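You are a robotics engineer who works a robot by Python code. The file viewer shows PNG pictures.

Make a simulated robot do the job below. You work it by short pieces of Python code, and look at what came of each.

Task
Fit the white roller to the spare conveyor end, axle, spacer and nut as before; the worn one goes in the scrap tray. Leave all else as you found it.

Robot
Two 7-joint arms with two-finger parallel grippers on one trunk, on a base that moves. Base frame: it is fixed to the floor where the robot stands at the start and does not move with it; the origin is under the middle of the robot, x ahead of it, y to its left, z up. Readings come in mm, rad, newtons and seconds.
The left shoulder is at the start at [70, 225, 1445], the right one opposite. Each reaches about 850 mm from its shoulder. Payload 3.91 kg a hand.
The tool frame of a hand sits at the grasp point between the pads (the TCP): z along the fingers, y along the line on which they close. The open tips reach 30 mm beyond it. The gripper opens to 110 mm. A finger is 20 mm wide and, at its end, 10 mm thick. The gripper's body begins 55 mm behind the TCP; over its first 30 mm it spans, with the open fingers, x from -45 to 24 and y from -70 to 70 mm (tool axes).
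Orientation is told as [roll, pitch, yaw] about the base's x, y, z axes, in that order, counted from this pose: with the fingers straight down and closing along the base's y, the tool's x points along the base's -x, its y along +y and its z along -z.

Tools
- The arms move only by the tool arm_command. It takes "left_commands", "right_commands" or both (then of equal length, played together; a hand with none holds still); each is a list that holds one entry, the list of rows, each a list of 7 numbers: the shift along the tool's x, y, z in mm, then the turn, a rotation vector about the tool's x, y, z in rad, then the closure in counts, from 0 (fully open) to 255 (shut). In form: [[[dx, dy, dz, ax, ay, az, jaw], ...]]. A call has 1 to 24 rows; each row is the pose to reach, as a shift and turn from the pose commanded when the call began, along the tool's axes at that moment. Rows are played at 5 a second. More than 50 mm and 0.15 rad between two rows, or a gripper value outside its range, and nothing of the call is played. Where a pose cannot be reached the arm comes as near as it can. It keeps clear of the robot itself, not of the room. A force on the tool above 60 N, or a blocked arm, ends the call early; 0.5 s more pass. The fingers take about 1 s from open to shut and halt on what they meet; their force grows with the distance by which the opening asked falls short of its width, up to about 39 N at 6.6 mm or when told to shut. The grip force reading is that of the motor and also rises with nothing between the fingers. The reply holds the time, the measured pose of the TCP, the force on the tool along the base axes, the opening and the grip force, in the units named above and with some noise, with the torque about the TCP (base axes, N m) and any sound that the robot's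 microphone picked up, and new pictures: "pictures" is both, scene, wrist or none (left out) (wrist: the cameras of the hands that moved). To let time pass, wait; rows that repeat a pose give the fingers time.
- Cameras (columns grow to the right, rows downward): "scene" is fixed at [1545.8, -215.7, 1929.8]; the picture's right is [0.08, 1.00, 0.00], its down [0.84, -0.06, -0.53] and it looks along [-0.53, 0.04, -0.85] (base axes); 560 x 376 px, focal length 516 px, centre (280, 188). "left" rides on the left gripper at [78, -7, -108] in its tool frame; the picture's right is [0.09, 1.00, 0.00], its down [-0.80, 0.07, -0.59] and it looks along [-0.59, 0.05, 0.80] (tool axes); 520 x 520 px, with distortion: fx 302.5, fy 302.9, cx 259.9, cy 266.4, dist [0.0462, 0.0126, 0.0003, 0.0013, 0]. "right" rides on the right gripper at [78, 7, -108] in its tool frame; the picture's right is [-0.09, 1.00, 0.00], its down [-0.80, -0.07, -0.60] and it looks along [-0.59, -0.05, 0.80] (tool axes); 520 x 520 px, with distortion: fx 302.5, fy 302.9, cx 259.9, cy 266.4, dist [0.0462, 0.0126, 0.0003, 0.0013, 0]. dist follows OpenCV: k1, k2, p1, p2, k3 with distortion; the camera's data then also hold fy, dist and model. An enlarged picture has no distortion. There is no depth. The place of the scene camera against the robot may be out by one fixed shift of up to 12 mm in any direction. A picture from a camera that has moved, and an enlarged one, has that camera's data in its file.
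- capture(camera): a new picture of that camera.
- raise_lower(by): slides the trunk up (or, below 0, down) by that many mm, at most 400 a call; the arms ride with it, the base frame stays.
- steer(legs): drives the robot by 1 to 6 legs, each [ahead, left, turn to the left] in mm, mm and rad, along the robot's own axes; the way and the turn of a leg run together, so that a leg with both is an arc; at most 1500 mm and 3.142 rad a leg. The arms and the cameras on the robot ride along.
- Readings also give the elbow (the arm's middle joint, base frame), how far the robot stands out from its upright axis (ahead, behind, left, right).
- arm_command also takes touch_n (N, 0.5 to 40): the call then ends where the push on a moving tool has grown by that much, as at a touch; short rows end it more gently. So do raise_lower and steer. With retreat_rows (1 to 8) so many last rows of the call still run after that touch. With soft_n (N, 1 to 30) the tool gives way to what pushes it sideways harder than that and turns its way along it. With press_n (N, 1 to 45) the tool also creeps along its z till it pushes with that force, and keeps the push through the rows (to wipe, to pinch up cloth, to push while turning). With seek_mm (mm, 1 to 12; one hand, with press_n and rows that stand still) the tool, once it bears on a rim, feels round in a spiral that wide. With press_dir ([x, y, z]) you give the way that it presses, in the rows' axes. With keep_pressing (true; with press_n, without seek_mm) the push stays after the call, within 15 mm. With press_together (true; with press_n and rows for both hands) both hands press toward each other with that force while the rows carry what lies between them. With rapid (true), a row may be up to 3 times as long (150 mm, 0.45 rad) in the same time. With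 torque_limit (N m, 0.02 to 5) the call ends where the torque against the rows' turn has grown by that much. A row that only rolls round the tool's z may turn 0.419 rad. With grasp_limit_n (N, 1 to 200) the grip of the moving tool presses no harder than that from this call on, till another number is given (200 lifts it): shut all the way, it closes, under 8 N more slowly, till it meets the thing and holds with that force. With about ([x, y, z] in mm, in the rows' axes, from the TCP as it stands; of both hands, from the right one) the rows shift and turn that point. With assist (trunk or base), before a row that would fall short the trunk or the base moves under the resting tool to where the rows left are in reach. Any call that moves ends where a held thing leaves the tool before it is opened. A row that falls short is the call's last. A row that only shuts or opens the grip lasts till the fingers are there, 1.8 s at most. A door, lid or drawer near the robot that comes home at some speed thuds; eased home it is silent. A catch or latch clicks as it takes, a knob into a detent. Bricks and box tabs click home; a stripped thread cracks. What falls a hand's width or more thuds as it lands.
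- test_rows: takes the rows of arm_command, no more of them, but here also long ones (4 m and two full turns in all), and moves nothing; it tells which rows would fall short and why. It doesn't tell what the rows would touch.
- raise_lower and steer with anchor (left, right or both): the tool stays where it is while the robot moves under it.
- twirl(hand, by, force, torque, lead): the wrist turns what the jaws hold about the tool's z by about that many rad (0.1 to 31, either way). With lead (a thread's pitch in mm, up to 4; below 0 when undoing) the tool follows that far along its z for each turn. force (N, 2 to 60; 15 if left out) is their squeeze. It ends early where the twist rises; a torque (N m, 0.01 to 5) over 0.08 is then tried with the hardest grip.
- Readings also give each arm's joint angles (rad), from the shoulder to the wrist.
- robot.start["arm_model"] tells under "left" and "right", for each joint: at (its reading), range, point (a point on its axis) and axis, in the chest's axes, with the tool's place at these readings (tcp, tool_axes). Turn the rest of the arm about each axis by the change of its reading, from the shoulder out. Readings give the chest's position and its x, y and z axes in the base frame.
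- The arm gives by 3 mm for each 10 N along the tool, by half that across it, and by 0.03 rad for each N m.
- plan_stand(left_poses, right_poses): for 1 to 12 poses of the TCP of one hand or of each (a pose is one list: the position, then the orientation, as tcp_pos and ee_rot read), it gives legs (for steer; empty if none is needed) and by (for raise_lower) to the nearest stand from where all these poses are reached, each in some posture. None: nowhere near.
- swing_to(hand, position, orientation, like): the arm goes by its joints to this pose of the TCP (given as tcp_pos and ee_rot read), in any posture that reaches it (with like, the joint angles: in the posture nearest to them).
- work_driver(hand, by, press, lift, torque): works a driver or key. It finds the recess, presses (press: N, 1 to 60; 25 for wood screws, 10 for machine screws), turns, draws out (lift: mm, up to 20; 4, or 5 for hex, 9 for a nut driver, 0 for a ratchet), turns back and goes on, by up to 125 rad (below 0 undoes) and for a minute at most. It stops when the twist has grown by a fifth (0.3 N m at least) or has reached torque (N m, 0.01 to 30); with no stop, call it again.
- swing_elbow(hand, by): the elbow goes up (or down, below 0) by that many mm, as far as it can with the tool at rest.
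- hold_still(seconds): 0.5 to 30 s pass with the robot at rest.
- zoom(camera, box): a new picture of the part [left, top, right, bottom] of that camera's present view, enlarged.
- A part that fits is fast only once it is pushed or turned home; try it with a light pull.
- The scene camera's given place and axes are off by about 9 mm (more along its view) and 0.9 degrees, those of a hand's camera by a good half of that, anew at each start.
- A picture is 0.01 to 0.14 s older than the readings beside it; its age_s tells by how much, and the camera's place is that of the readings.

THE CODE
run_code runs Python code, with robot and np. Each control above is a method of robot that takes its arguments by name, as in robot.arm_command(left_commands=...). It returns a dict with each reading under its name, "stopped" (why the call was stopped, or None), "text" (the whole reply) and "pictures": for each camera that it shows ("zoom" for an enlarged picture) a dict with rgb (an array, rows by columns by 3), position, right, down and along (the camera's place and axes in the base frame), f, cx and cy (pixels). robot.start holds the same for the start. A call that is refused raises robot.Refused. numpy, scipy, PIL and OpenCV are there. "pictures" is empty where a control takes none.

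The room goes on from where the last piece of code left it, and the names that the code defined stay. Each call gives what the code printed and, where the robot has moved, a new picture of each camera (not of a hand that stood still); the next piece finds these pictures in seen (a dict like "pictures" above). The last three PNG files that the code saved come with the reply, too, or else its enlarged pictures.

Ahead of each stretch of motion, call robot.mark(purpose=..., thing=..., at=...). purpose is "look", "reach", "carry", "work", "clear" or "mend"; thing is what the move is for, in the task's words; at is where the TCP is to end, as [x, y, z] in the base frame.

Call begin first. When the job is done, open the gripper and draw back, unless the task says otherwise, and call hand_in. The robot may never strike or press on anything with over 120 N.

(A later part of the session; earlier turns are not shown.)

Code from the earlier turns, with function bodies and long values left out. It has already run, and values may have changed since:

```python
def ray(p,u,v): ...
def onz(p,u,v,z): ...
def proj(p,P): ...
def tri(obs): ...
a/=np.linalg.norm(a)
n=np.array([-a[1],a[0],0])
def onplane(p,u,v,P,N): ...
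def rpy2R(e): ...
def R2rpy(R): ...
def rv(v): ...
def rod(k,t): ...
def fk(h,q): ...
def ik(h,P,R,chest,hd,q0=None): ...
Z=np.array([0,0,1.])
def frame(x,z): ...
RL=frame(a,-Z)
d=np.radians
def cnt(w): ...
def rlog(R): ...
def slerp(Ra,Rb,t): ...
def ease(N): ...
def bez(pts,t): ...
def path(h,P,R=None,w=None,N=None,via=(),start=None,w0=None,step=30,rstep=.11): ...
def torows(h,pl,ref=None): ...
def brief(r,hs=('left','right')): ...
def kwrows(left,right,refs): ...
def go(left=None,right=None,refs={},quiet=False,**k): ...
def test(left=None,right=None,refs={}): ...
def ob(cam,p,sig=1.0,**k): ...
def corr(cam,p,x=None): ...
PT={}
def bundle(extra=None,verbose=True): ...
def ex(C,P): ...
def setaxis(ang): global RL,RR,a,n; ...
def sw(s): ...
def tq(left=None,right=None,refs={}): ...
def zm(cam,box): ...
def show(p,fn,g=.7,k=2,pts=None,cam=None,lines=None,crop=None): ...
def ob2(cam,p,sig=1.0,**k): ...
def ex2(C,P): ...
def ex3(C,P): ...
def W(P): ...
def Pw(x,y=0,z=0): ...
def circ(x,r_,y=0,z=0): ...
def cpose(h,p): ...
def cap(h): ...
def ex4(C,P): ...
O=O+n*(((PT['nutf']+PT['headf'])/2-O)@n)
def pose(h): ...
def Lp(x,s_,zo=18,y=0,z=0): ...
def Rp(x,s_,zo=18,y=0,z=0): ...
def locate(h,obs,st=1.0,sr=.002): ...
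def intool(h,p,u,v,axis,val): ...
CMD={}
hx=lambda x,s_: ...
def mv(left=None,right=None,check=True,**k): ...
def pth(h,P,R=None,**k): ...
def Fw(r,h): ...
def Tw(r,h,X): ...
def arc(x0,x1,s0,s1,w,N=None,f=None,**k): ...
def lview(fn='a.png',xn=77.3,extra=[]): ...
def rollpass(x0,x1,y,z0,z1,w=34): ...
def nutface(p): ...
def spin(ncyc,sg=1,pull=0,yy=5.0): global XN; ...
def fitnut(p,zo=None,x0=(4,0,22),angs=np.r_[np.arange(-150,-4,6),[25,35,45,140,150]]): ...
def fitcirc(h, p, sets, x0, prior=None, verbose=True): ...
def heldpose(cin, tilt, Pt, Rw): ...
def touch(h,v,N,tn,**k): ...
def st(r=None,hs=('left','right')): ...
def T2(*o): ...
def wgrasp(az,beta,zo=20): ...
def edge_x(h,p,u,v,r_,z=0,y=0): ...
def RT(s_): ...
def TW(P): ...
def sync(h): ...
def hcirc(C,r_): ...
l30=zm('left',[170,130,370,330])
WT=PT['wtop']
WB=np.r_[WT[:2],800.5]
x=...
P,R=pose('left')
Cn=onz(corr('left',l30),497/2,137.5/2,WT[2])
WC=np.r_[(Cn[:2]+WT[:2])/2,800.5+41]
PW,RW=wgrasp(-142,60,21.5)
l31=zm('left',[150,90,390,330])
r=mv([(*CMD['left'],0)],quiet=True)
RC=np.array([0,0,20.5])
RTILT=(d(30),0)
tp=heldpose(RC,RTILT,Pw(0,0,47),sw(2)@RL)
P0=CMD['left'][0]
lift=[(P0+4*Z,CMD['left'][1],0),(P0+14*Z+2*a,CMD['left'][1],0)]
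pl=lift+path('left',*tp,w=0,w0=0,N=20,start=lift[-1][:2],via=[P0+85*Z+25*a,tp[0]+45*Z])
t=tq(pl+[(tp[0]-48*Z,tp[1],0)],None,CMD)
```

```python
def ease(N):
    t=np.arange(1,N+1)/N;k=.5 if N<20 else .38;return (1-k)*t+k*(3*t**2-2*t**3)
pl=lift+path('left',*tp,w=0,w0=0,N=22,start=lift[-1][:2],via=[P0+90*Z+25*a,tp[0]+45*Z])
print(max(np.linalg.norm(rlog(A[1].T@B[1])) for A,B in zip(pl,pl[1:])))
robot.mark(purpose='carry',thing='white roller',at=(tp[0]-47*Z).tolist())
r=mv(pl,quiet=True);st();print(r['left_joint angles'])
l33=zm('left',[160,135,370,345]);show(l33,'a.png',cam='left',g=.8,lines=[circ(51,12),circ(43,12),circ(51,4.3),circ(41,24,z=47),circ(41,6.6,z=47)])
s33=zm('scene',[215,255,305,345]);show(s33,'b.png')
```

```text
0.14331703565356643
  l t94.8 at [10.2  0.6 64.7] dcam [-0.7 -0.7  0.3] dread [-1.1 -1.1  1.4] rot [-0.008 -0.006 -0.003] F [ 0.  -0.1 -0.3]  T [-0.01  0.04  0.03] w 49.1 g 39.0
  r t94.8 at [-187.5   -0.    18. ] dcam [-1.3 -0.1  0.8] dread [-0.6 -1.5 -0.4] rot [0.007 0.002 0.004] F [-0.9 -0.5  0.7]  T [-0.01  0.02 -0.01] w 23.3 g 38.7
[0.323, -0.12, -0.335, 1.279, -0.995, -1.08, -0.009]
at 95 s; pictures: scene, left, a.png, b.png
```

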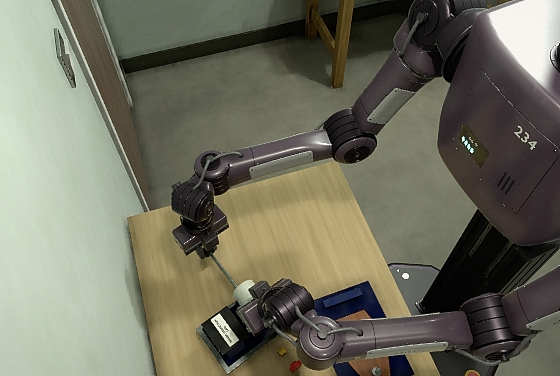

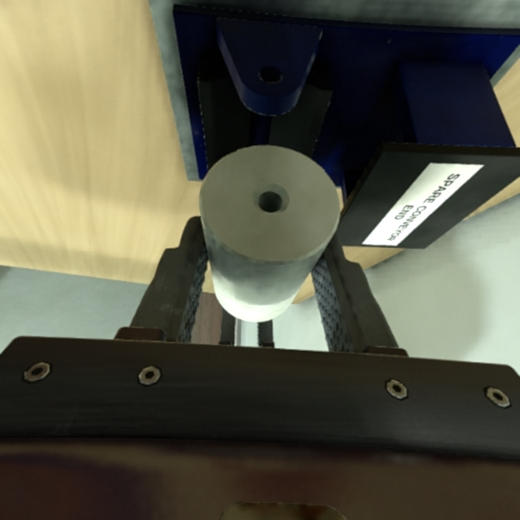

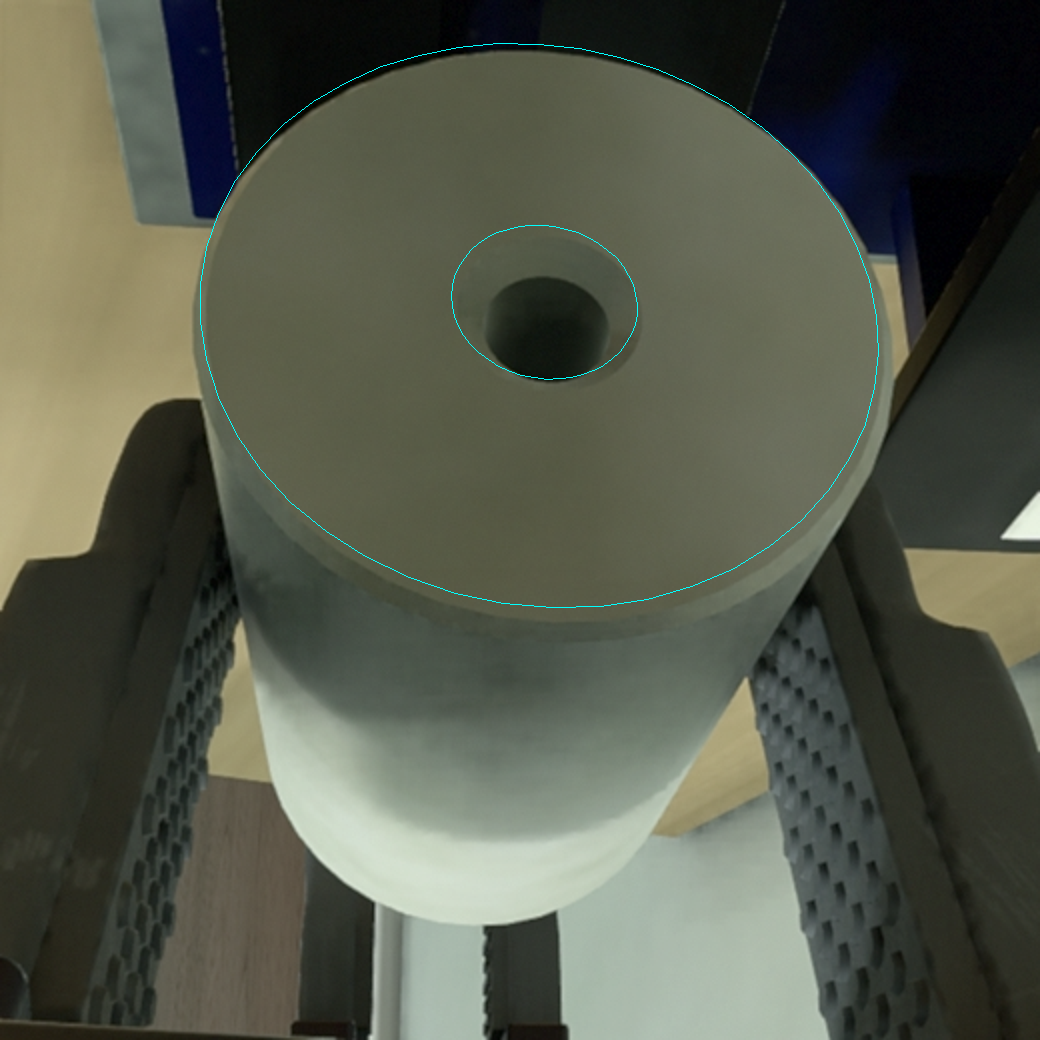

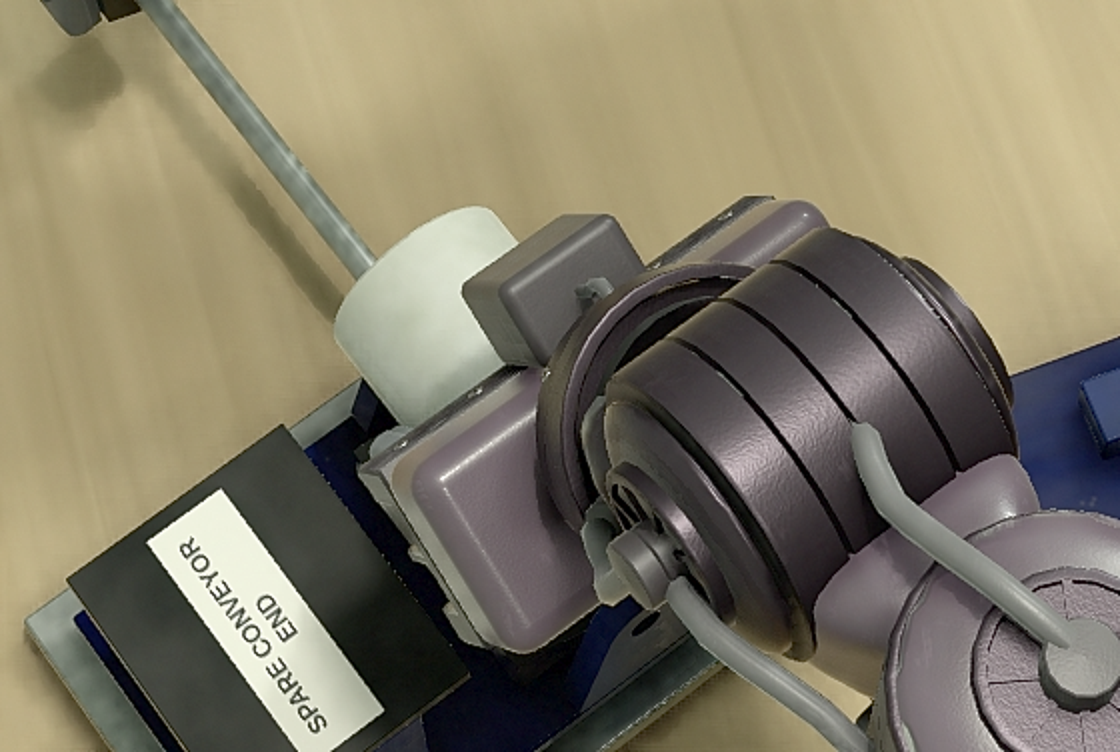

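```python
x,rings=fitcirc('left',l33,[(-1,25,[(193,320),(893,355),(620,639),(330,558),(760,585)]),(0,24,[(510,50),(330,98),(740,115),(600,621),(340,545)]),(-81,25,[(480,925),(350,882),(600,889)])],[35,0,0,.52,0],lambda x:[(x[3]-d(30))*100,x[4]*100])
RX=x;RC=x[:3]-41*rv([0,x[3],x[4]])[:,0];print(RC)
l33u=zm('left',[160,0,350,190]);show(l33u,'a.png',cam='left',g=.45,lines=[circ(51,12),circ(43,12),circ(51,4.3)],pts=[Pw(51,39.7,-31),Pw(51,28,-31),Pw(51,-28,-31),Pw(36,29,-16),Pw(36,-29,-16)])
l33b=zm('left',[330,90,520,280]);show(l33b,'b.png',cam='left',g=.5,pts=[PT[k] for k in PT if k[0] in 'bl'])
r33=zm('right',[180,190,330,340])
```

```text
centre [35.869 -0.486 -0.284] tilt deg [29.992 -0.439] rms 1.27
[ 0.36  -0.186 20.211]
at 95 s; pictures: a.png, b.png
```

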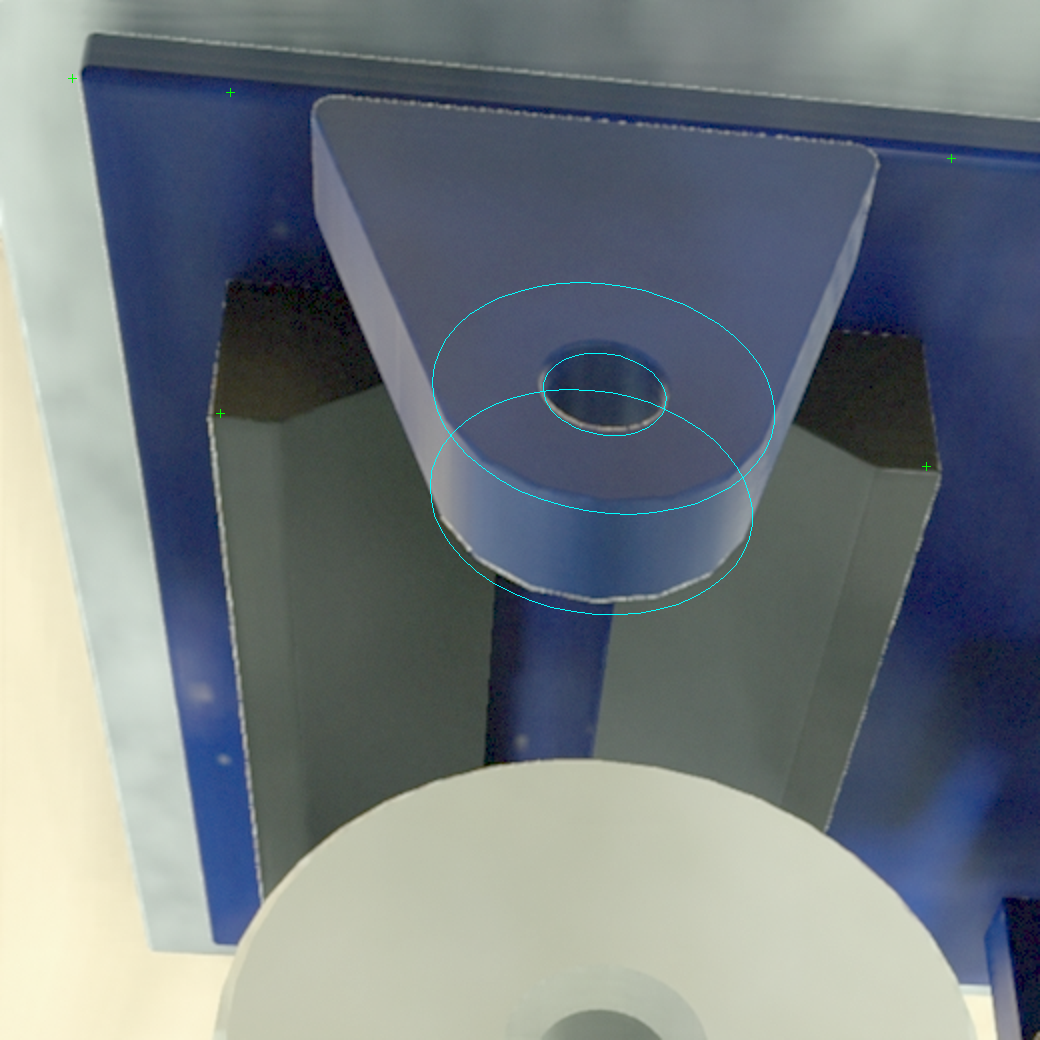

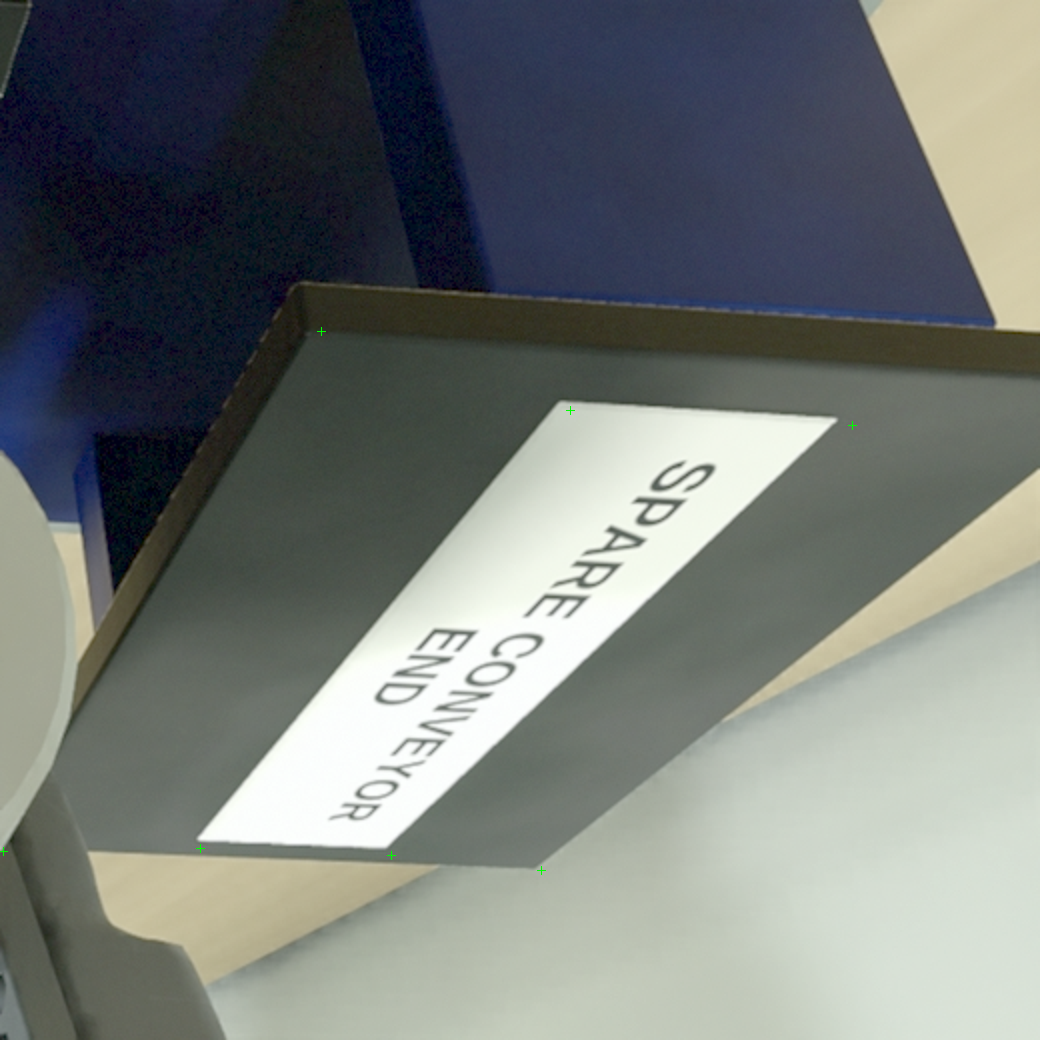

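```python
CMD['left']=locate('left',[(l33u,Pw(51),(603,387)),(l33b,PT['lNn'],(561,402)),(l33b,PT['lNf'],(838,419)),(l33b,PT['lHn'],(197,839)),(l33b,PT['lHf'],(388,848)),(l33b,PT['bHf'],(538,868)),(l33u,Pw(36,30,-16),(209,418)),(l33u,Pw(36,-30,-16),(941,471))])
P,R=CMD['left'];RC=np.array([0.35,0,20.2]);print(W(P+R@RC),W(O+R@rv([0,d(30),0])[:,0]))
def Wp(x=0,y=0,z=0): return heldpose(RC,RTILT,Pw(x,y,z),sw(2)@RL)
robot.mark(purpose='carry',thing='white roller',at=Wp()[0].tolist())
pl=[(*Wp(0,0,z),0) for z in (44,40,36,32,27,22,17,12,8,5,3,1.5,0,-1,-2,-3,-4)]
r=mv(pl,quiet=True,touch_n=3.5);sync('left');st()
P,R=CMD['left'];print(W(P+R@RC))
l34=zm('left',[180,120,360,300]);show(l34,'a.png',cam='left',g=.6,lines=[circ(51,12),circ(51,4.3),circ(41,24)]);s34=zm('scene',[215,255,305,345]);show(s34,'b.png')
```

```text
left shift [0.772 0.119 1.271] [ 0.001 -0.002 -0.001] cost 22.3
[ 0.618 -0.698 48.573] [ 1.    -0.004  0.008]
  l t96.3 at [ 7.8  0.4 53.7] dcam [-0.2 -0.2 -0.1] dread [0.2 0.2 0.1] rot [0. 0. 0.] F [ 0.6 -0.4  0.7]  T [0.   0.03 0.03] w 49.1 g 39.0
  r t96.3 at [-187.5   -0.    18. ] dcam [-1.4 -0.2  0.6] dread [-0.8 -1.6 -0.5] rot [0.008 0.002 0.004] F [ 0.4  0.4 -0.4]  T [-0.02  0.04  0.  ] w 23.3 g 39.1
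   >> stopped in row 5 (left hand): the force on the tool changed by as much as was asked; the commanded pose now lies on the row's line, as far along as the tool got
[-2.043 -0.164 36.124]
at 96 s; pictures: scene, left, a.png, b.png
```

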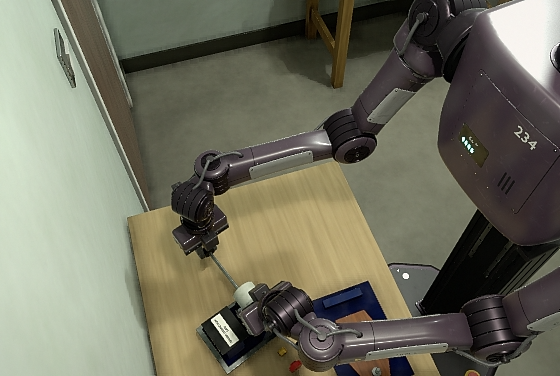

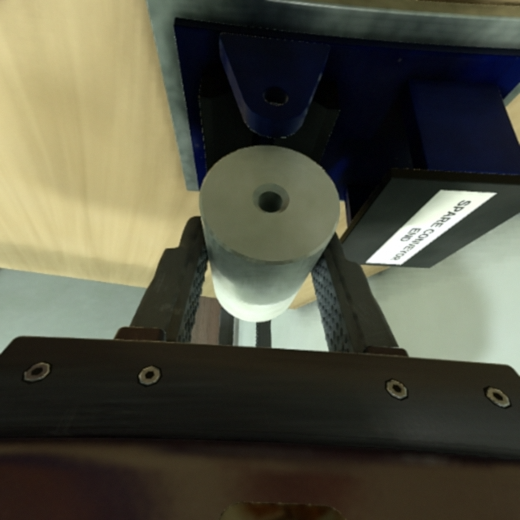

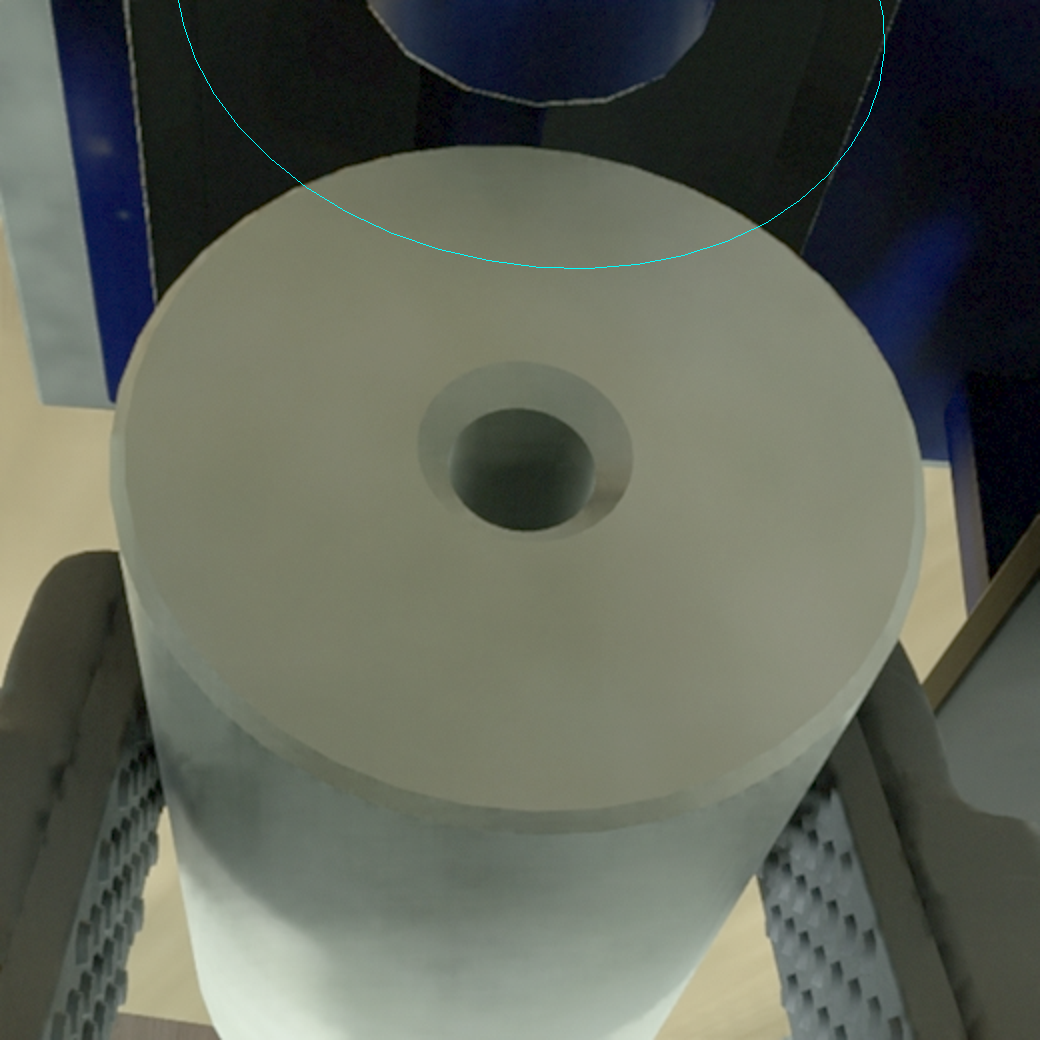

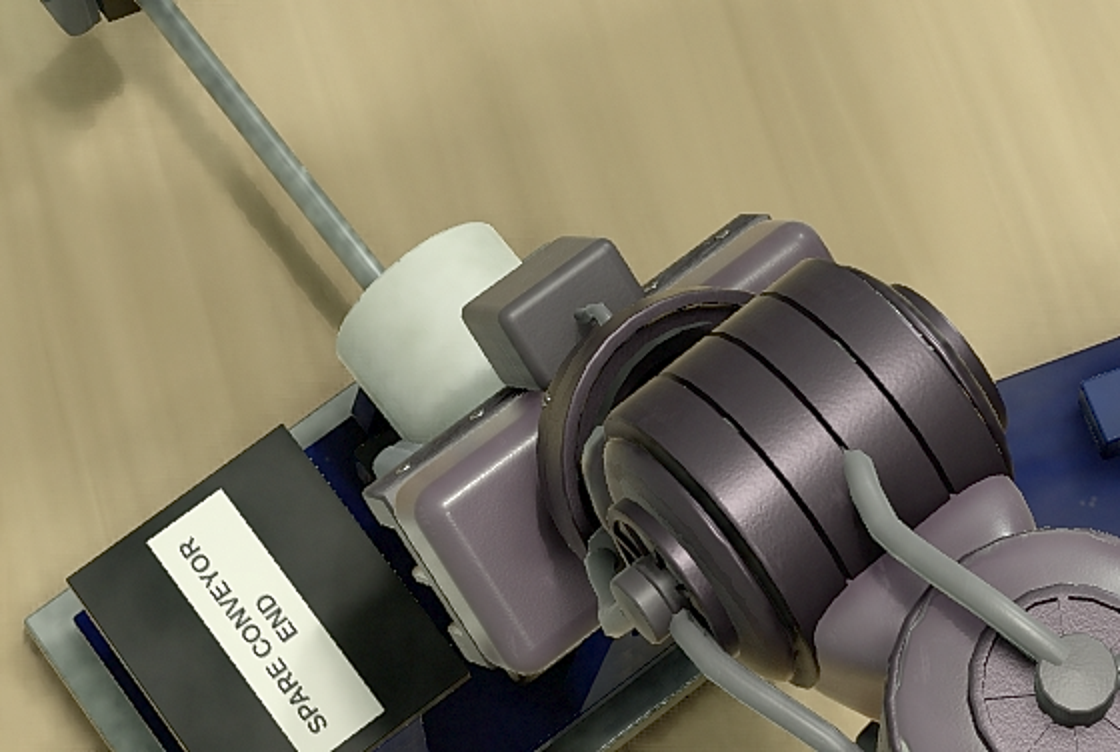

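```python
q=corr('left',l34);zz=O[2]+11.7
g1=W(onz(q,555/2,104/2,zz));g2=W(onz(q,548/2,149/2,zz+1));print(g1,g2,g1-g2)
P,R=CMD['left'];c0=W(P+R@RC);dx=float(np.clip((g1-g2)[0]/2,1.4,2.3));print(dx)
robot.mark(purpose='carry',thing='white roller',at=Wp()[0].tolist())
pl=[(P+dx*a*.6+.6*Z,R,0),(P+dx*a,R,0)]+[(P+dx*a+(z-c0[2])*Z,R,0) for z in (34,31,27,22,17,12,8,5,3,1.5,0,-1,-2,-3,-4)]
r=mv(pl,quiet=True,touch_n=3.5);sync('left');st()
P,R=CMD['left'];print(W(P+R@RC))
l35=zm('left',[180,120,360,300]);show(l35,'a.png',cam='left',g=.6,lines=[circ(51,12),circ(51,4.3),circ(41,24)]);s35=zm('scene',[215,255,305,345]);show(s35,'b.png')
```

```text
[42.198 -0.986 11.7  ] [39.365 -0.927 12.7  ] [ 2.833 -0.059 -1.   ]
1.4166446750948225
  l t99.8 at [ 9.3  0.8 19.1] dcam [-0.3  0.9  0.1] dread [ 0.3 -0.9 -0.1] rot [0. 0. 0.] F [ 0.3 -0.1  0.3]  T [ 0.05 -0.   -0.02] w 49.1 g 38.8
  r t99.8 at [-187.5   -0.    18. ] dcam [-1.4 -0.2  0.6] dread [-0.9 -1.6 -0.5] rot [0.008 0.002 0.004] F [ 0.6  0.1 -1.2]  T [-0.02  0.04 -0.02] w 23.3 g 39.3
   >> stopped in row 15 (left hand): the force on the tool changed by as much as was asked; the commanded pose now lies on the row's line, as far along as the tool got
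[-0.561  0.22   1.438]
at 100 s; pictures: scene, left, a.png, b.png
```

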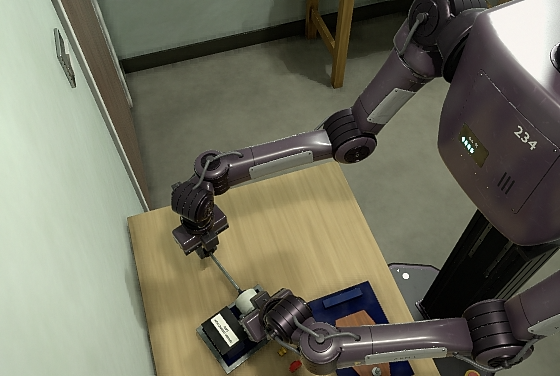

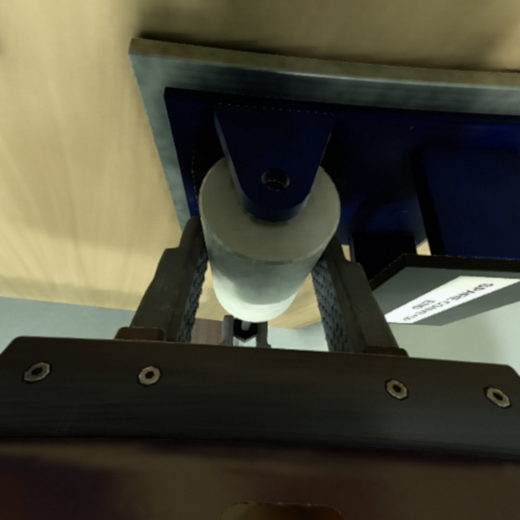

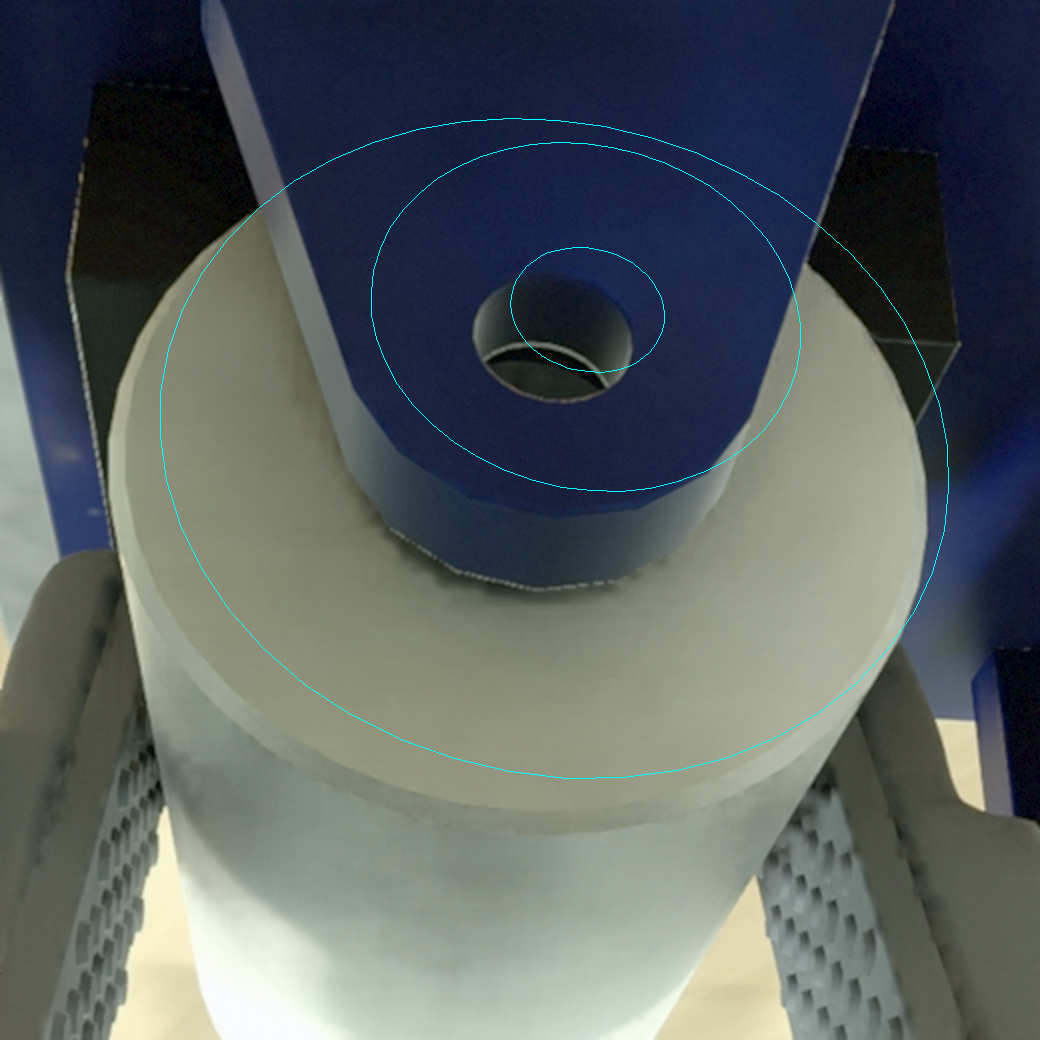

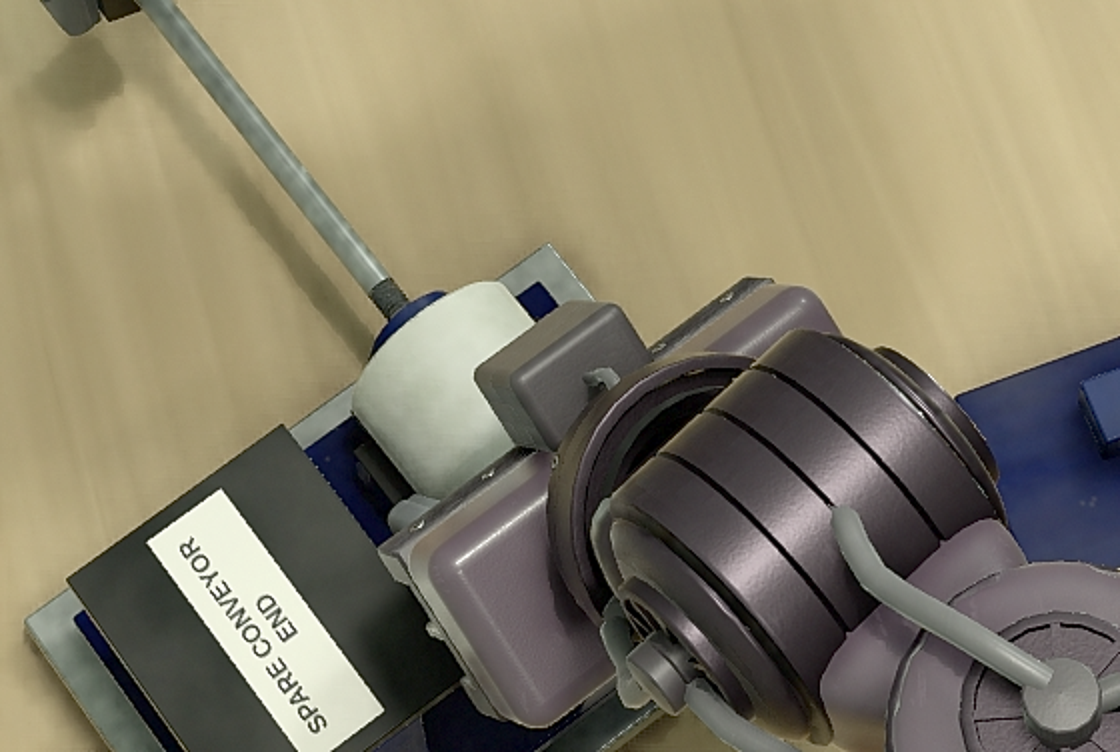

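```python
P0,R0_=cpose('left',l35);ax=R0_@rv([0,RX[3],RX[4]])[:,0];F0=P0+R0_@RX[:3]+9.5*ax
print('hole minus roller axis',W(O+onplane(corr('left',l35),553/2-.25,338/2-.25,F0,ax)-F0))
robot.mark(purpose='clear',thing='white roller',at=CMD['left'][0].tolist())
r=mv([(*CMD['left'],56)],quiet=True);st(hs=['left'])
l36=zm('left',[180,120,360,300]);show(l36,'a.png',g=.6,k=1)
for xe in (-65,-75,-85): print(xe,tq(None,[(*Rp(x_,0),0) for x_ in np.linspace(-170,xe,6)],CMD)[:170])
robot.mark(purpose='work',thing='axle',at=Rp(-65,0)[0].tolist())
xs=[-185,-182,-179,-175,-169,-160,-150,-140,-130,-120,-112,-106,-102,-99,-96,-93,-89,-85]
pr=[(*Rp(x_,0,y=0.3),0) for x_ in xs]
r=mv(right=pr,quiet=True,touch_n=7);st()
l37=zm('left',[180,120,360,300]);show(l37,'b.png',g=.6)
```

```text
hole minus roller axis [ 0.004 -0.351 -0.323]
  l t100.8 at [ 9.3  0.8 19.1] dcam [-0.2  1.3  0.3] dread [ 0.5 -0.6  0.1] rot [ 0.    -0.001  0.   ] F [ 0.3  0.6 -0.6] ('mean', array([-0.1,  0. ,  0.1])) T [-0.03  0.02 -0.  ] w 56.0 g 0.1
-65 every row is in reach
-75 every row is in reach
-85 every row is in reach
  l t105.9 at [ 9.3  0.8 19.1] dcam [ 1.9 -0.9 -0.4] dread [ 0.5  0.2 -0.3] rot [-0.001 -0.001  0.001] F [0.2 0.3 0.3]  T [-0.   -0.01 -0.01] w 56.0 g 0.1
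  r t105.9 at [-85.    0.3  18. ] dcam [-1.4 -0.4  0.7] dread [-0.6 -0.2 -0.7] rot [ 0.009  0.003 -0.   ] F [ 0.  -0.4 -0.5]  T [-0.01  0.05  0.04] w 23.3 g 38.9
at 106 s; pictures: scene, right, left, a.png, b.png
```

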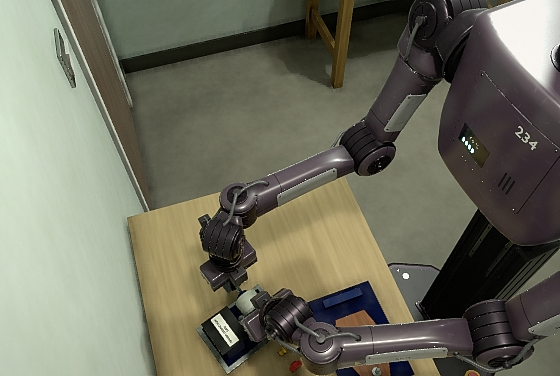

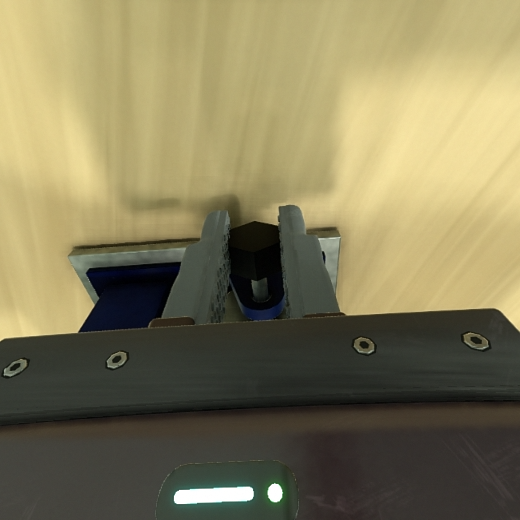

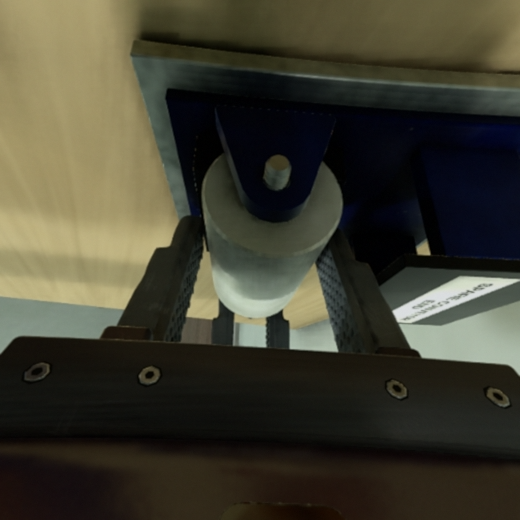

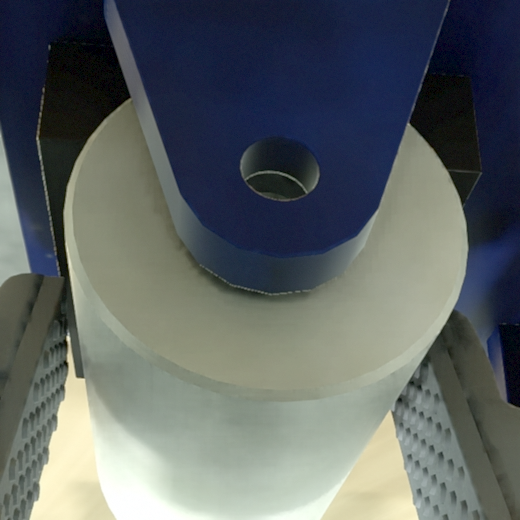

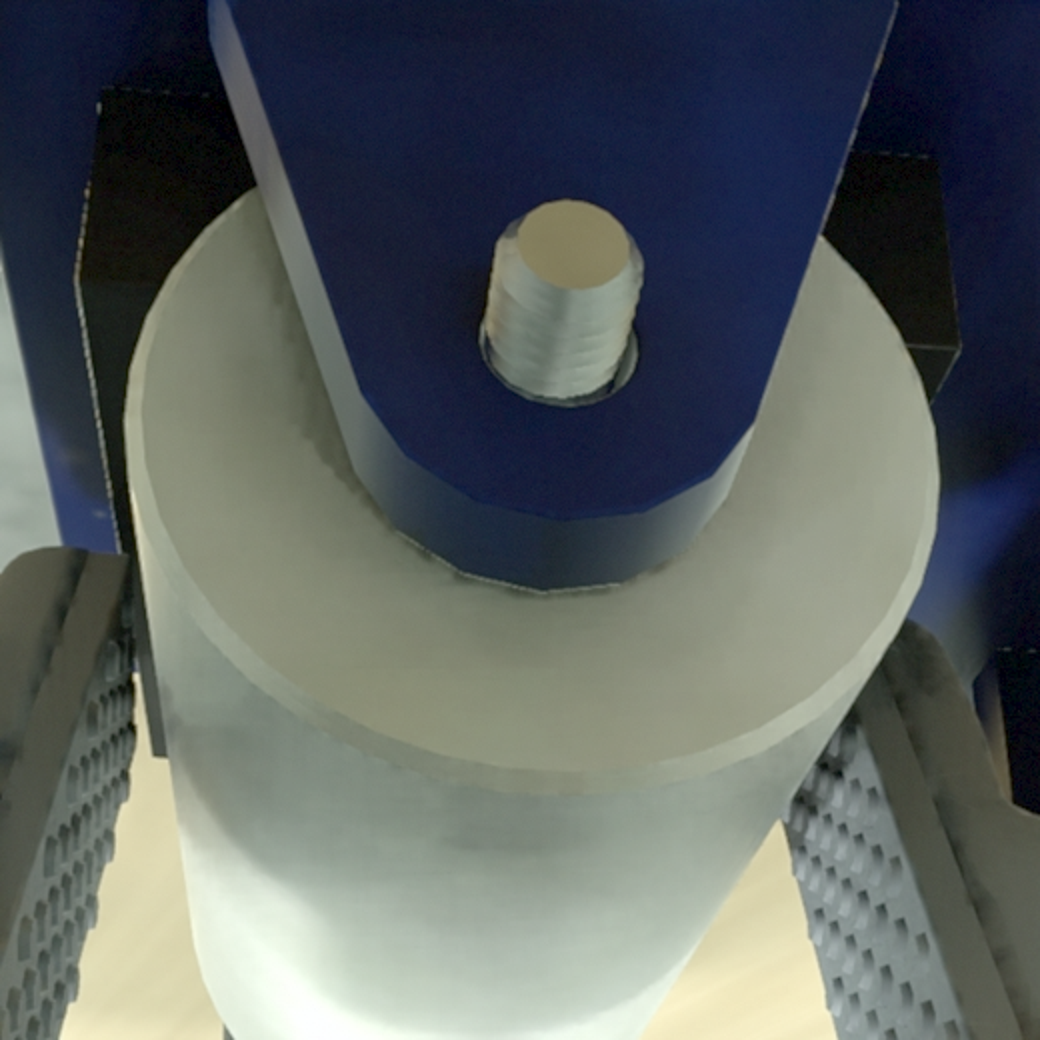

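```python
sync('left')
robot.mark(purpose='reach',thing='spacer',at=Lp(101,0,-13.5,y=-2)[0].tolist())
pl=pth('left',*Lp(100,0,0,y=-2),N=10,via=[Pw(30,1,45),Pw(100,-1,45)]);pl=[(P,R,w) for (P,R,_),w in zip(pl,(56,56,56,56,56,50,42,34,32,32))]
pr=pth('right',*Rp(-65,0,y=.3),N=10)
r=mv(pl,pr,quiet=True);st()
l38=zm('left',[190,150,330,290]);show(l38,'a.png',g=.6)
r38=zm('right',[190,200,330,340]);show(r38,'b.png',g=.5);s38=zm('scene',[215,265,275,315]);show(s38,'c.png',g=.5)
```

```text
l t108.8 at [100.  -2.   0.] dcam [ 0.7 -1.4 -0.3] dread [ 0.6 -0.7 -0.8] rot [ 0.001  0.006 -0.003] F [ 0.1 -0.1  0.2]  T [0.01 0.   0.  ] w 31.4 g 0.1
  r t108.8 at [-65.    0.3  18. ] dcam [-1.3 -1.1  0.1] dread [-0.8 -0.1  0.1] rot [0.009 0.003 0.001] F [-1.   1.2 -0.4]  T [-0.   -0.01 -0.01] w 23.3 g 39.3
at 109 s; pictures: scene, right, left, a.png, b.png, c.png
```

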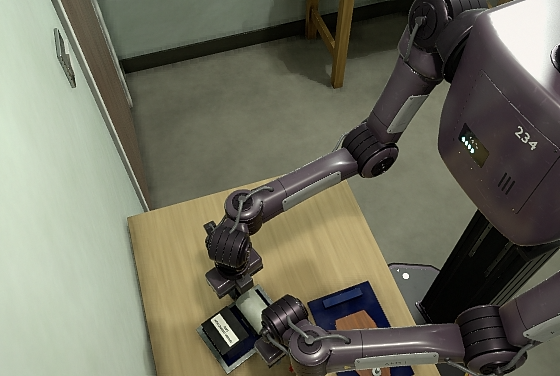

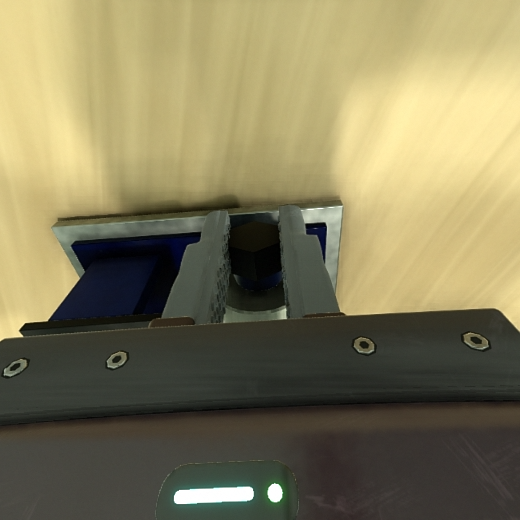

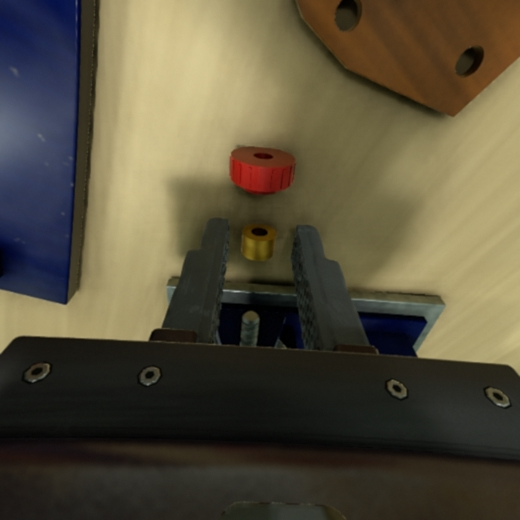

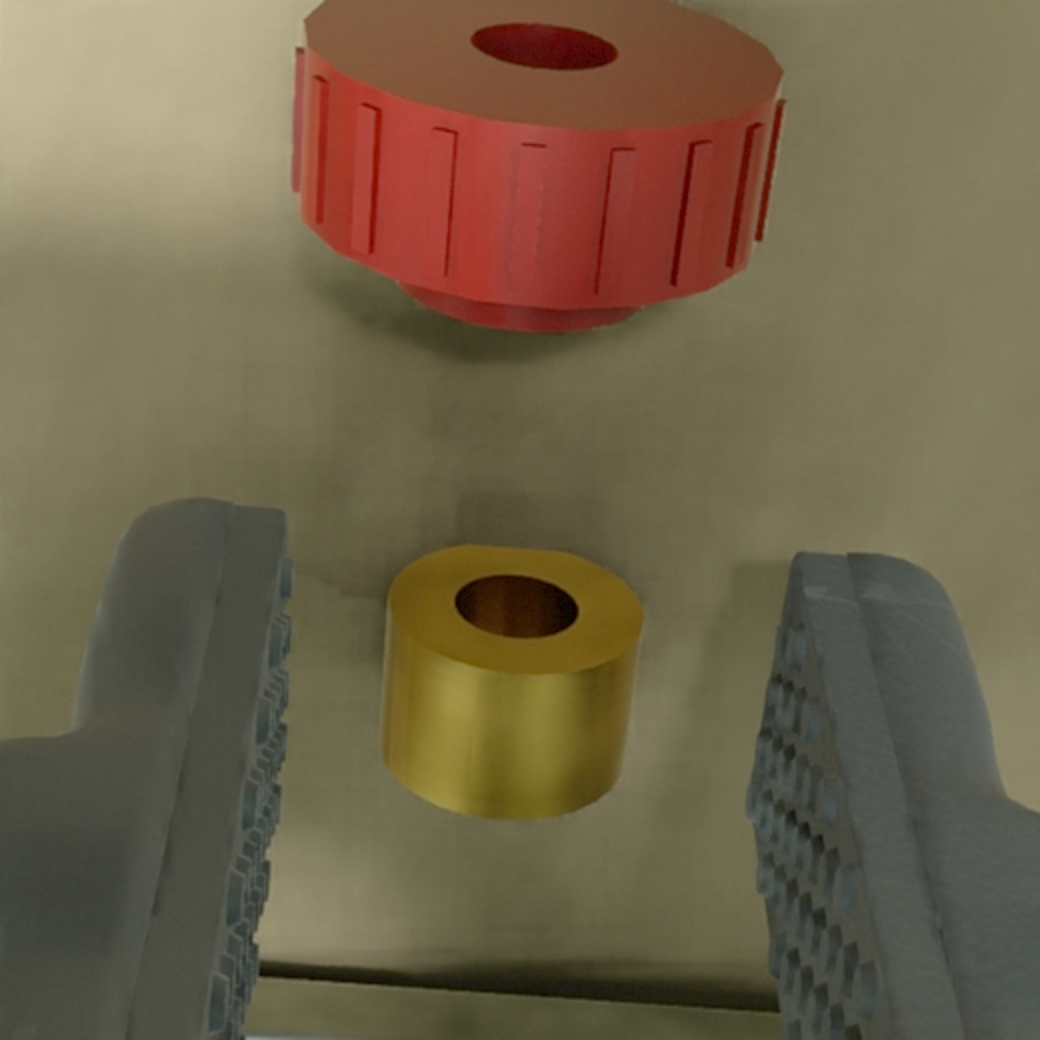

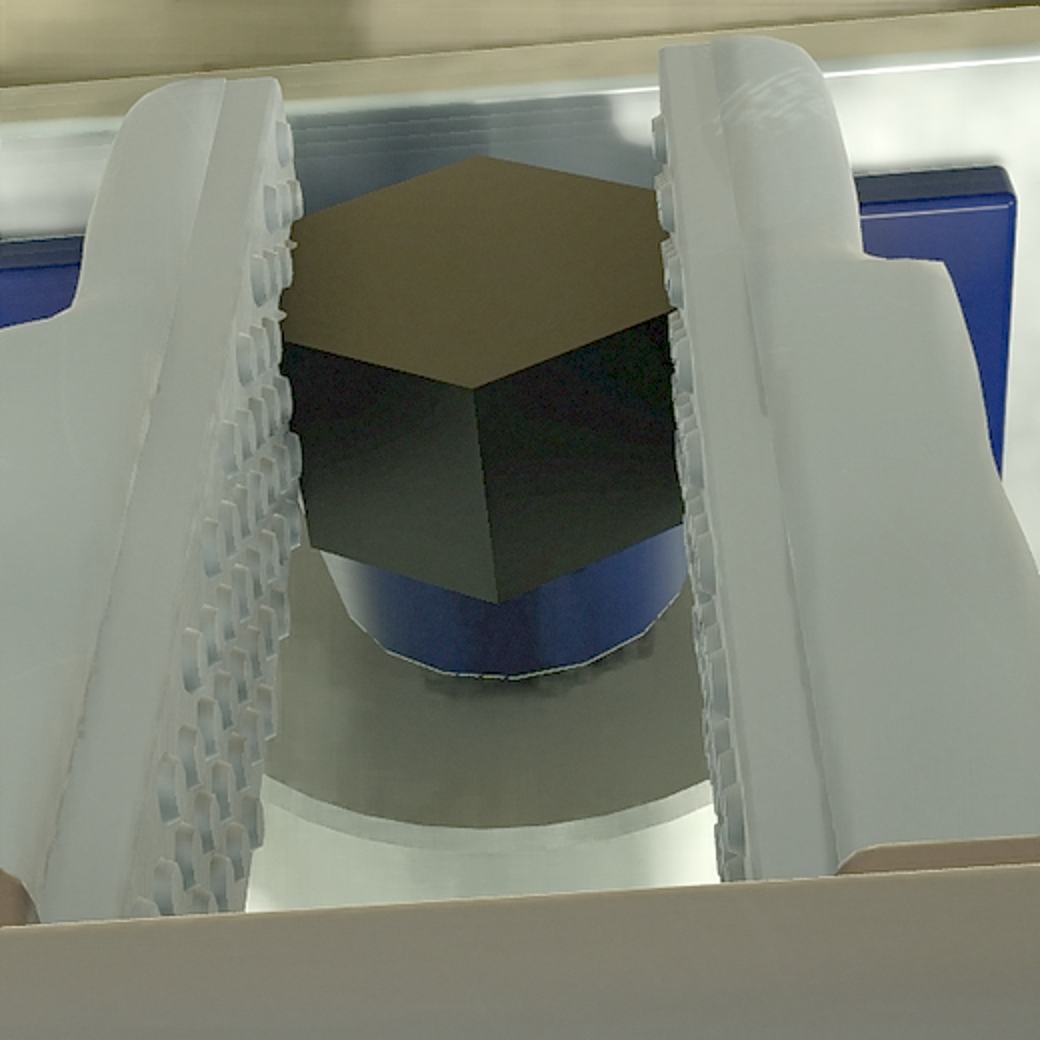

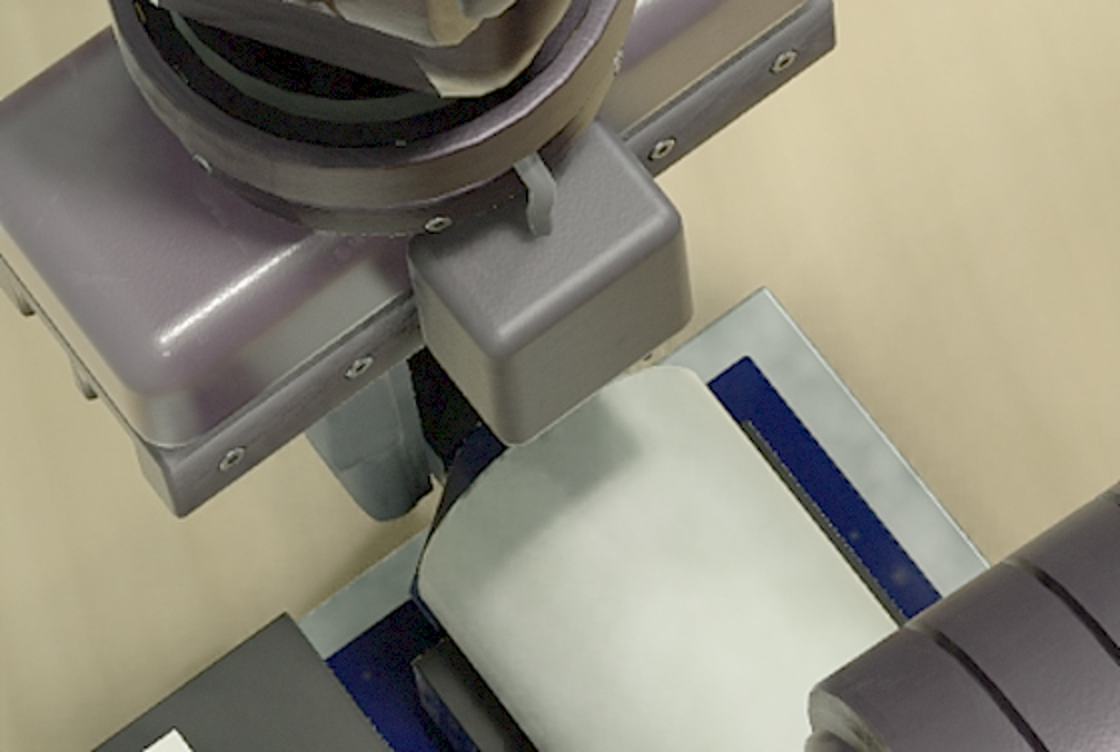

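```python
x,rings=fitcirc('left',l38,[(0,9,[(390,600),(644,618),(525,674),(430,650),(610,660),(440,551),(600,563)]),(0,4.35,[(456,603),(579,611),(515,575),(519,637)]),(-12,9,[(510,820),(420,797),(590,803)])],[0,0,37,0,0],lambda x:[(x[2]-37)/1.,x[3]*200])
P,R=CMD['left'];Cs=P+R@(x[:3]-6*rv([0,x[3],x[4]])[:,0]);print(W(Cs))
PG=Cs-R@np.array([-5,0,23.5]);print(W(PG))
robot.mark(purpose='reach',thing='spacer',at=PG.tolist())
pl=pth('left',PG,R,w=27,N=3)+[(PG,R,0)]
r=mv(pl,quiet=True,grasp_limit_n=25);st(hs=['left'])
l39=zm('left',[190,190,330,330]);show(l39,'a.png',g=.55,k=1)
assert 14<r['left_grip_width']<19
robot.mark(purpose='carry',thing='spacer',at=Lp(64,0,23.5)[0].tolist())
r=mv(pth('left',*Lp(96,0,23.8,y=.5),N=5,via=[Pw(100,0,18)]),quiet=True);st()
l40=zm('left',[190,190,330,330]);show(l40,'b.png',g=.55)
```

```text
centre [ 0.362 -0.763 37.346] tilt deg [ 0.076 -0.742] rms 0.46
[ 94.363  -1.315 -37.354]
[ 99.363  -1.315 -13.854]
  l t110.5 at [ 99.4  -1.3 -13.9] dcam [-0.3  0.6 -2.2] dread [-1.4  0.2 -0.9] rot [ 0.002  0.004 -0.003] F [-0.5 -0.8  0.2]  T [ 0.02 -0.05 -0.01] w 16.1 g 21.7
  l t112.0 at [96.   0.5 23.8] dcam [ 0.1 -0.5 -1.2] dread [-1.4 -0.8 -1.6] rot [-0.003  0.005 -0.003] F [-0.4 -0.7  0. ]  T [ 0.04 -0.   -0.01] w 16.1 g 22.7
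  r t112.0 at [-65.    0.3  18. ] dcam [-1.3 -1.1  0. ] dread [-0.8 -0.1  0.1] rot [0.009 0.002 0.001] F [-1.1  1.1 -0.9]  T [-0.03  0.04  0.01] w 23.3 g 39.4
at 112 s; pictures: scene, left, a.png, b.png
```

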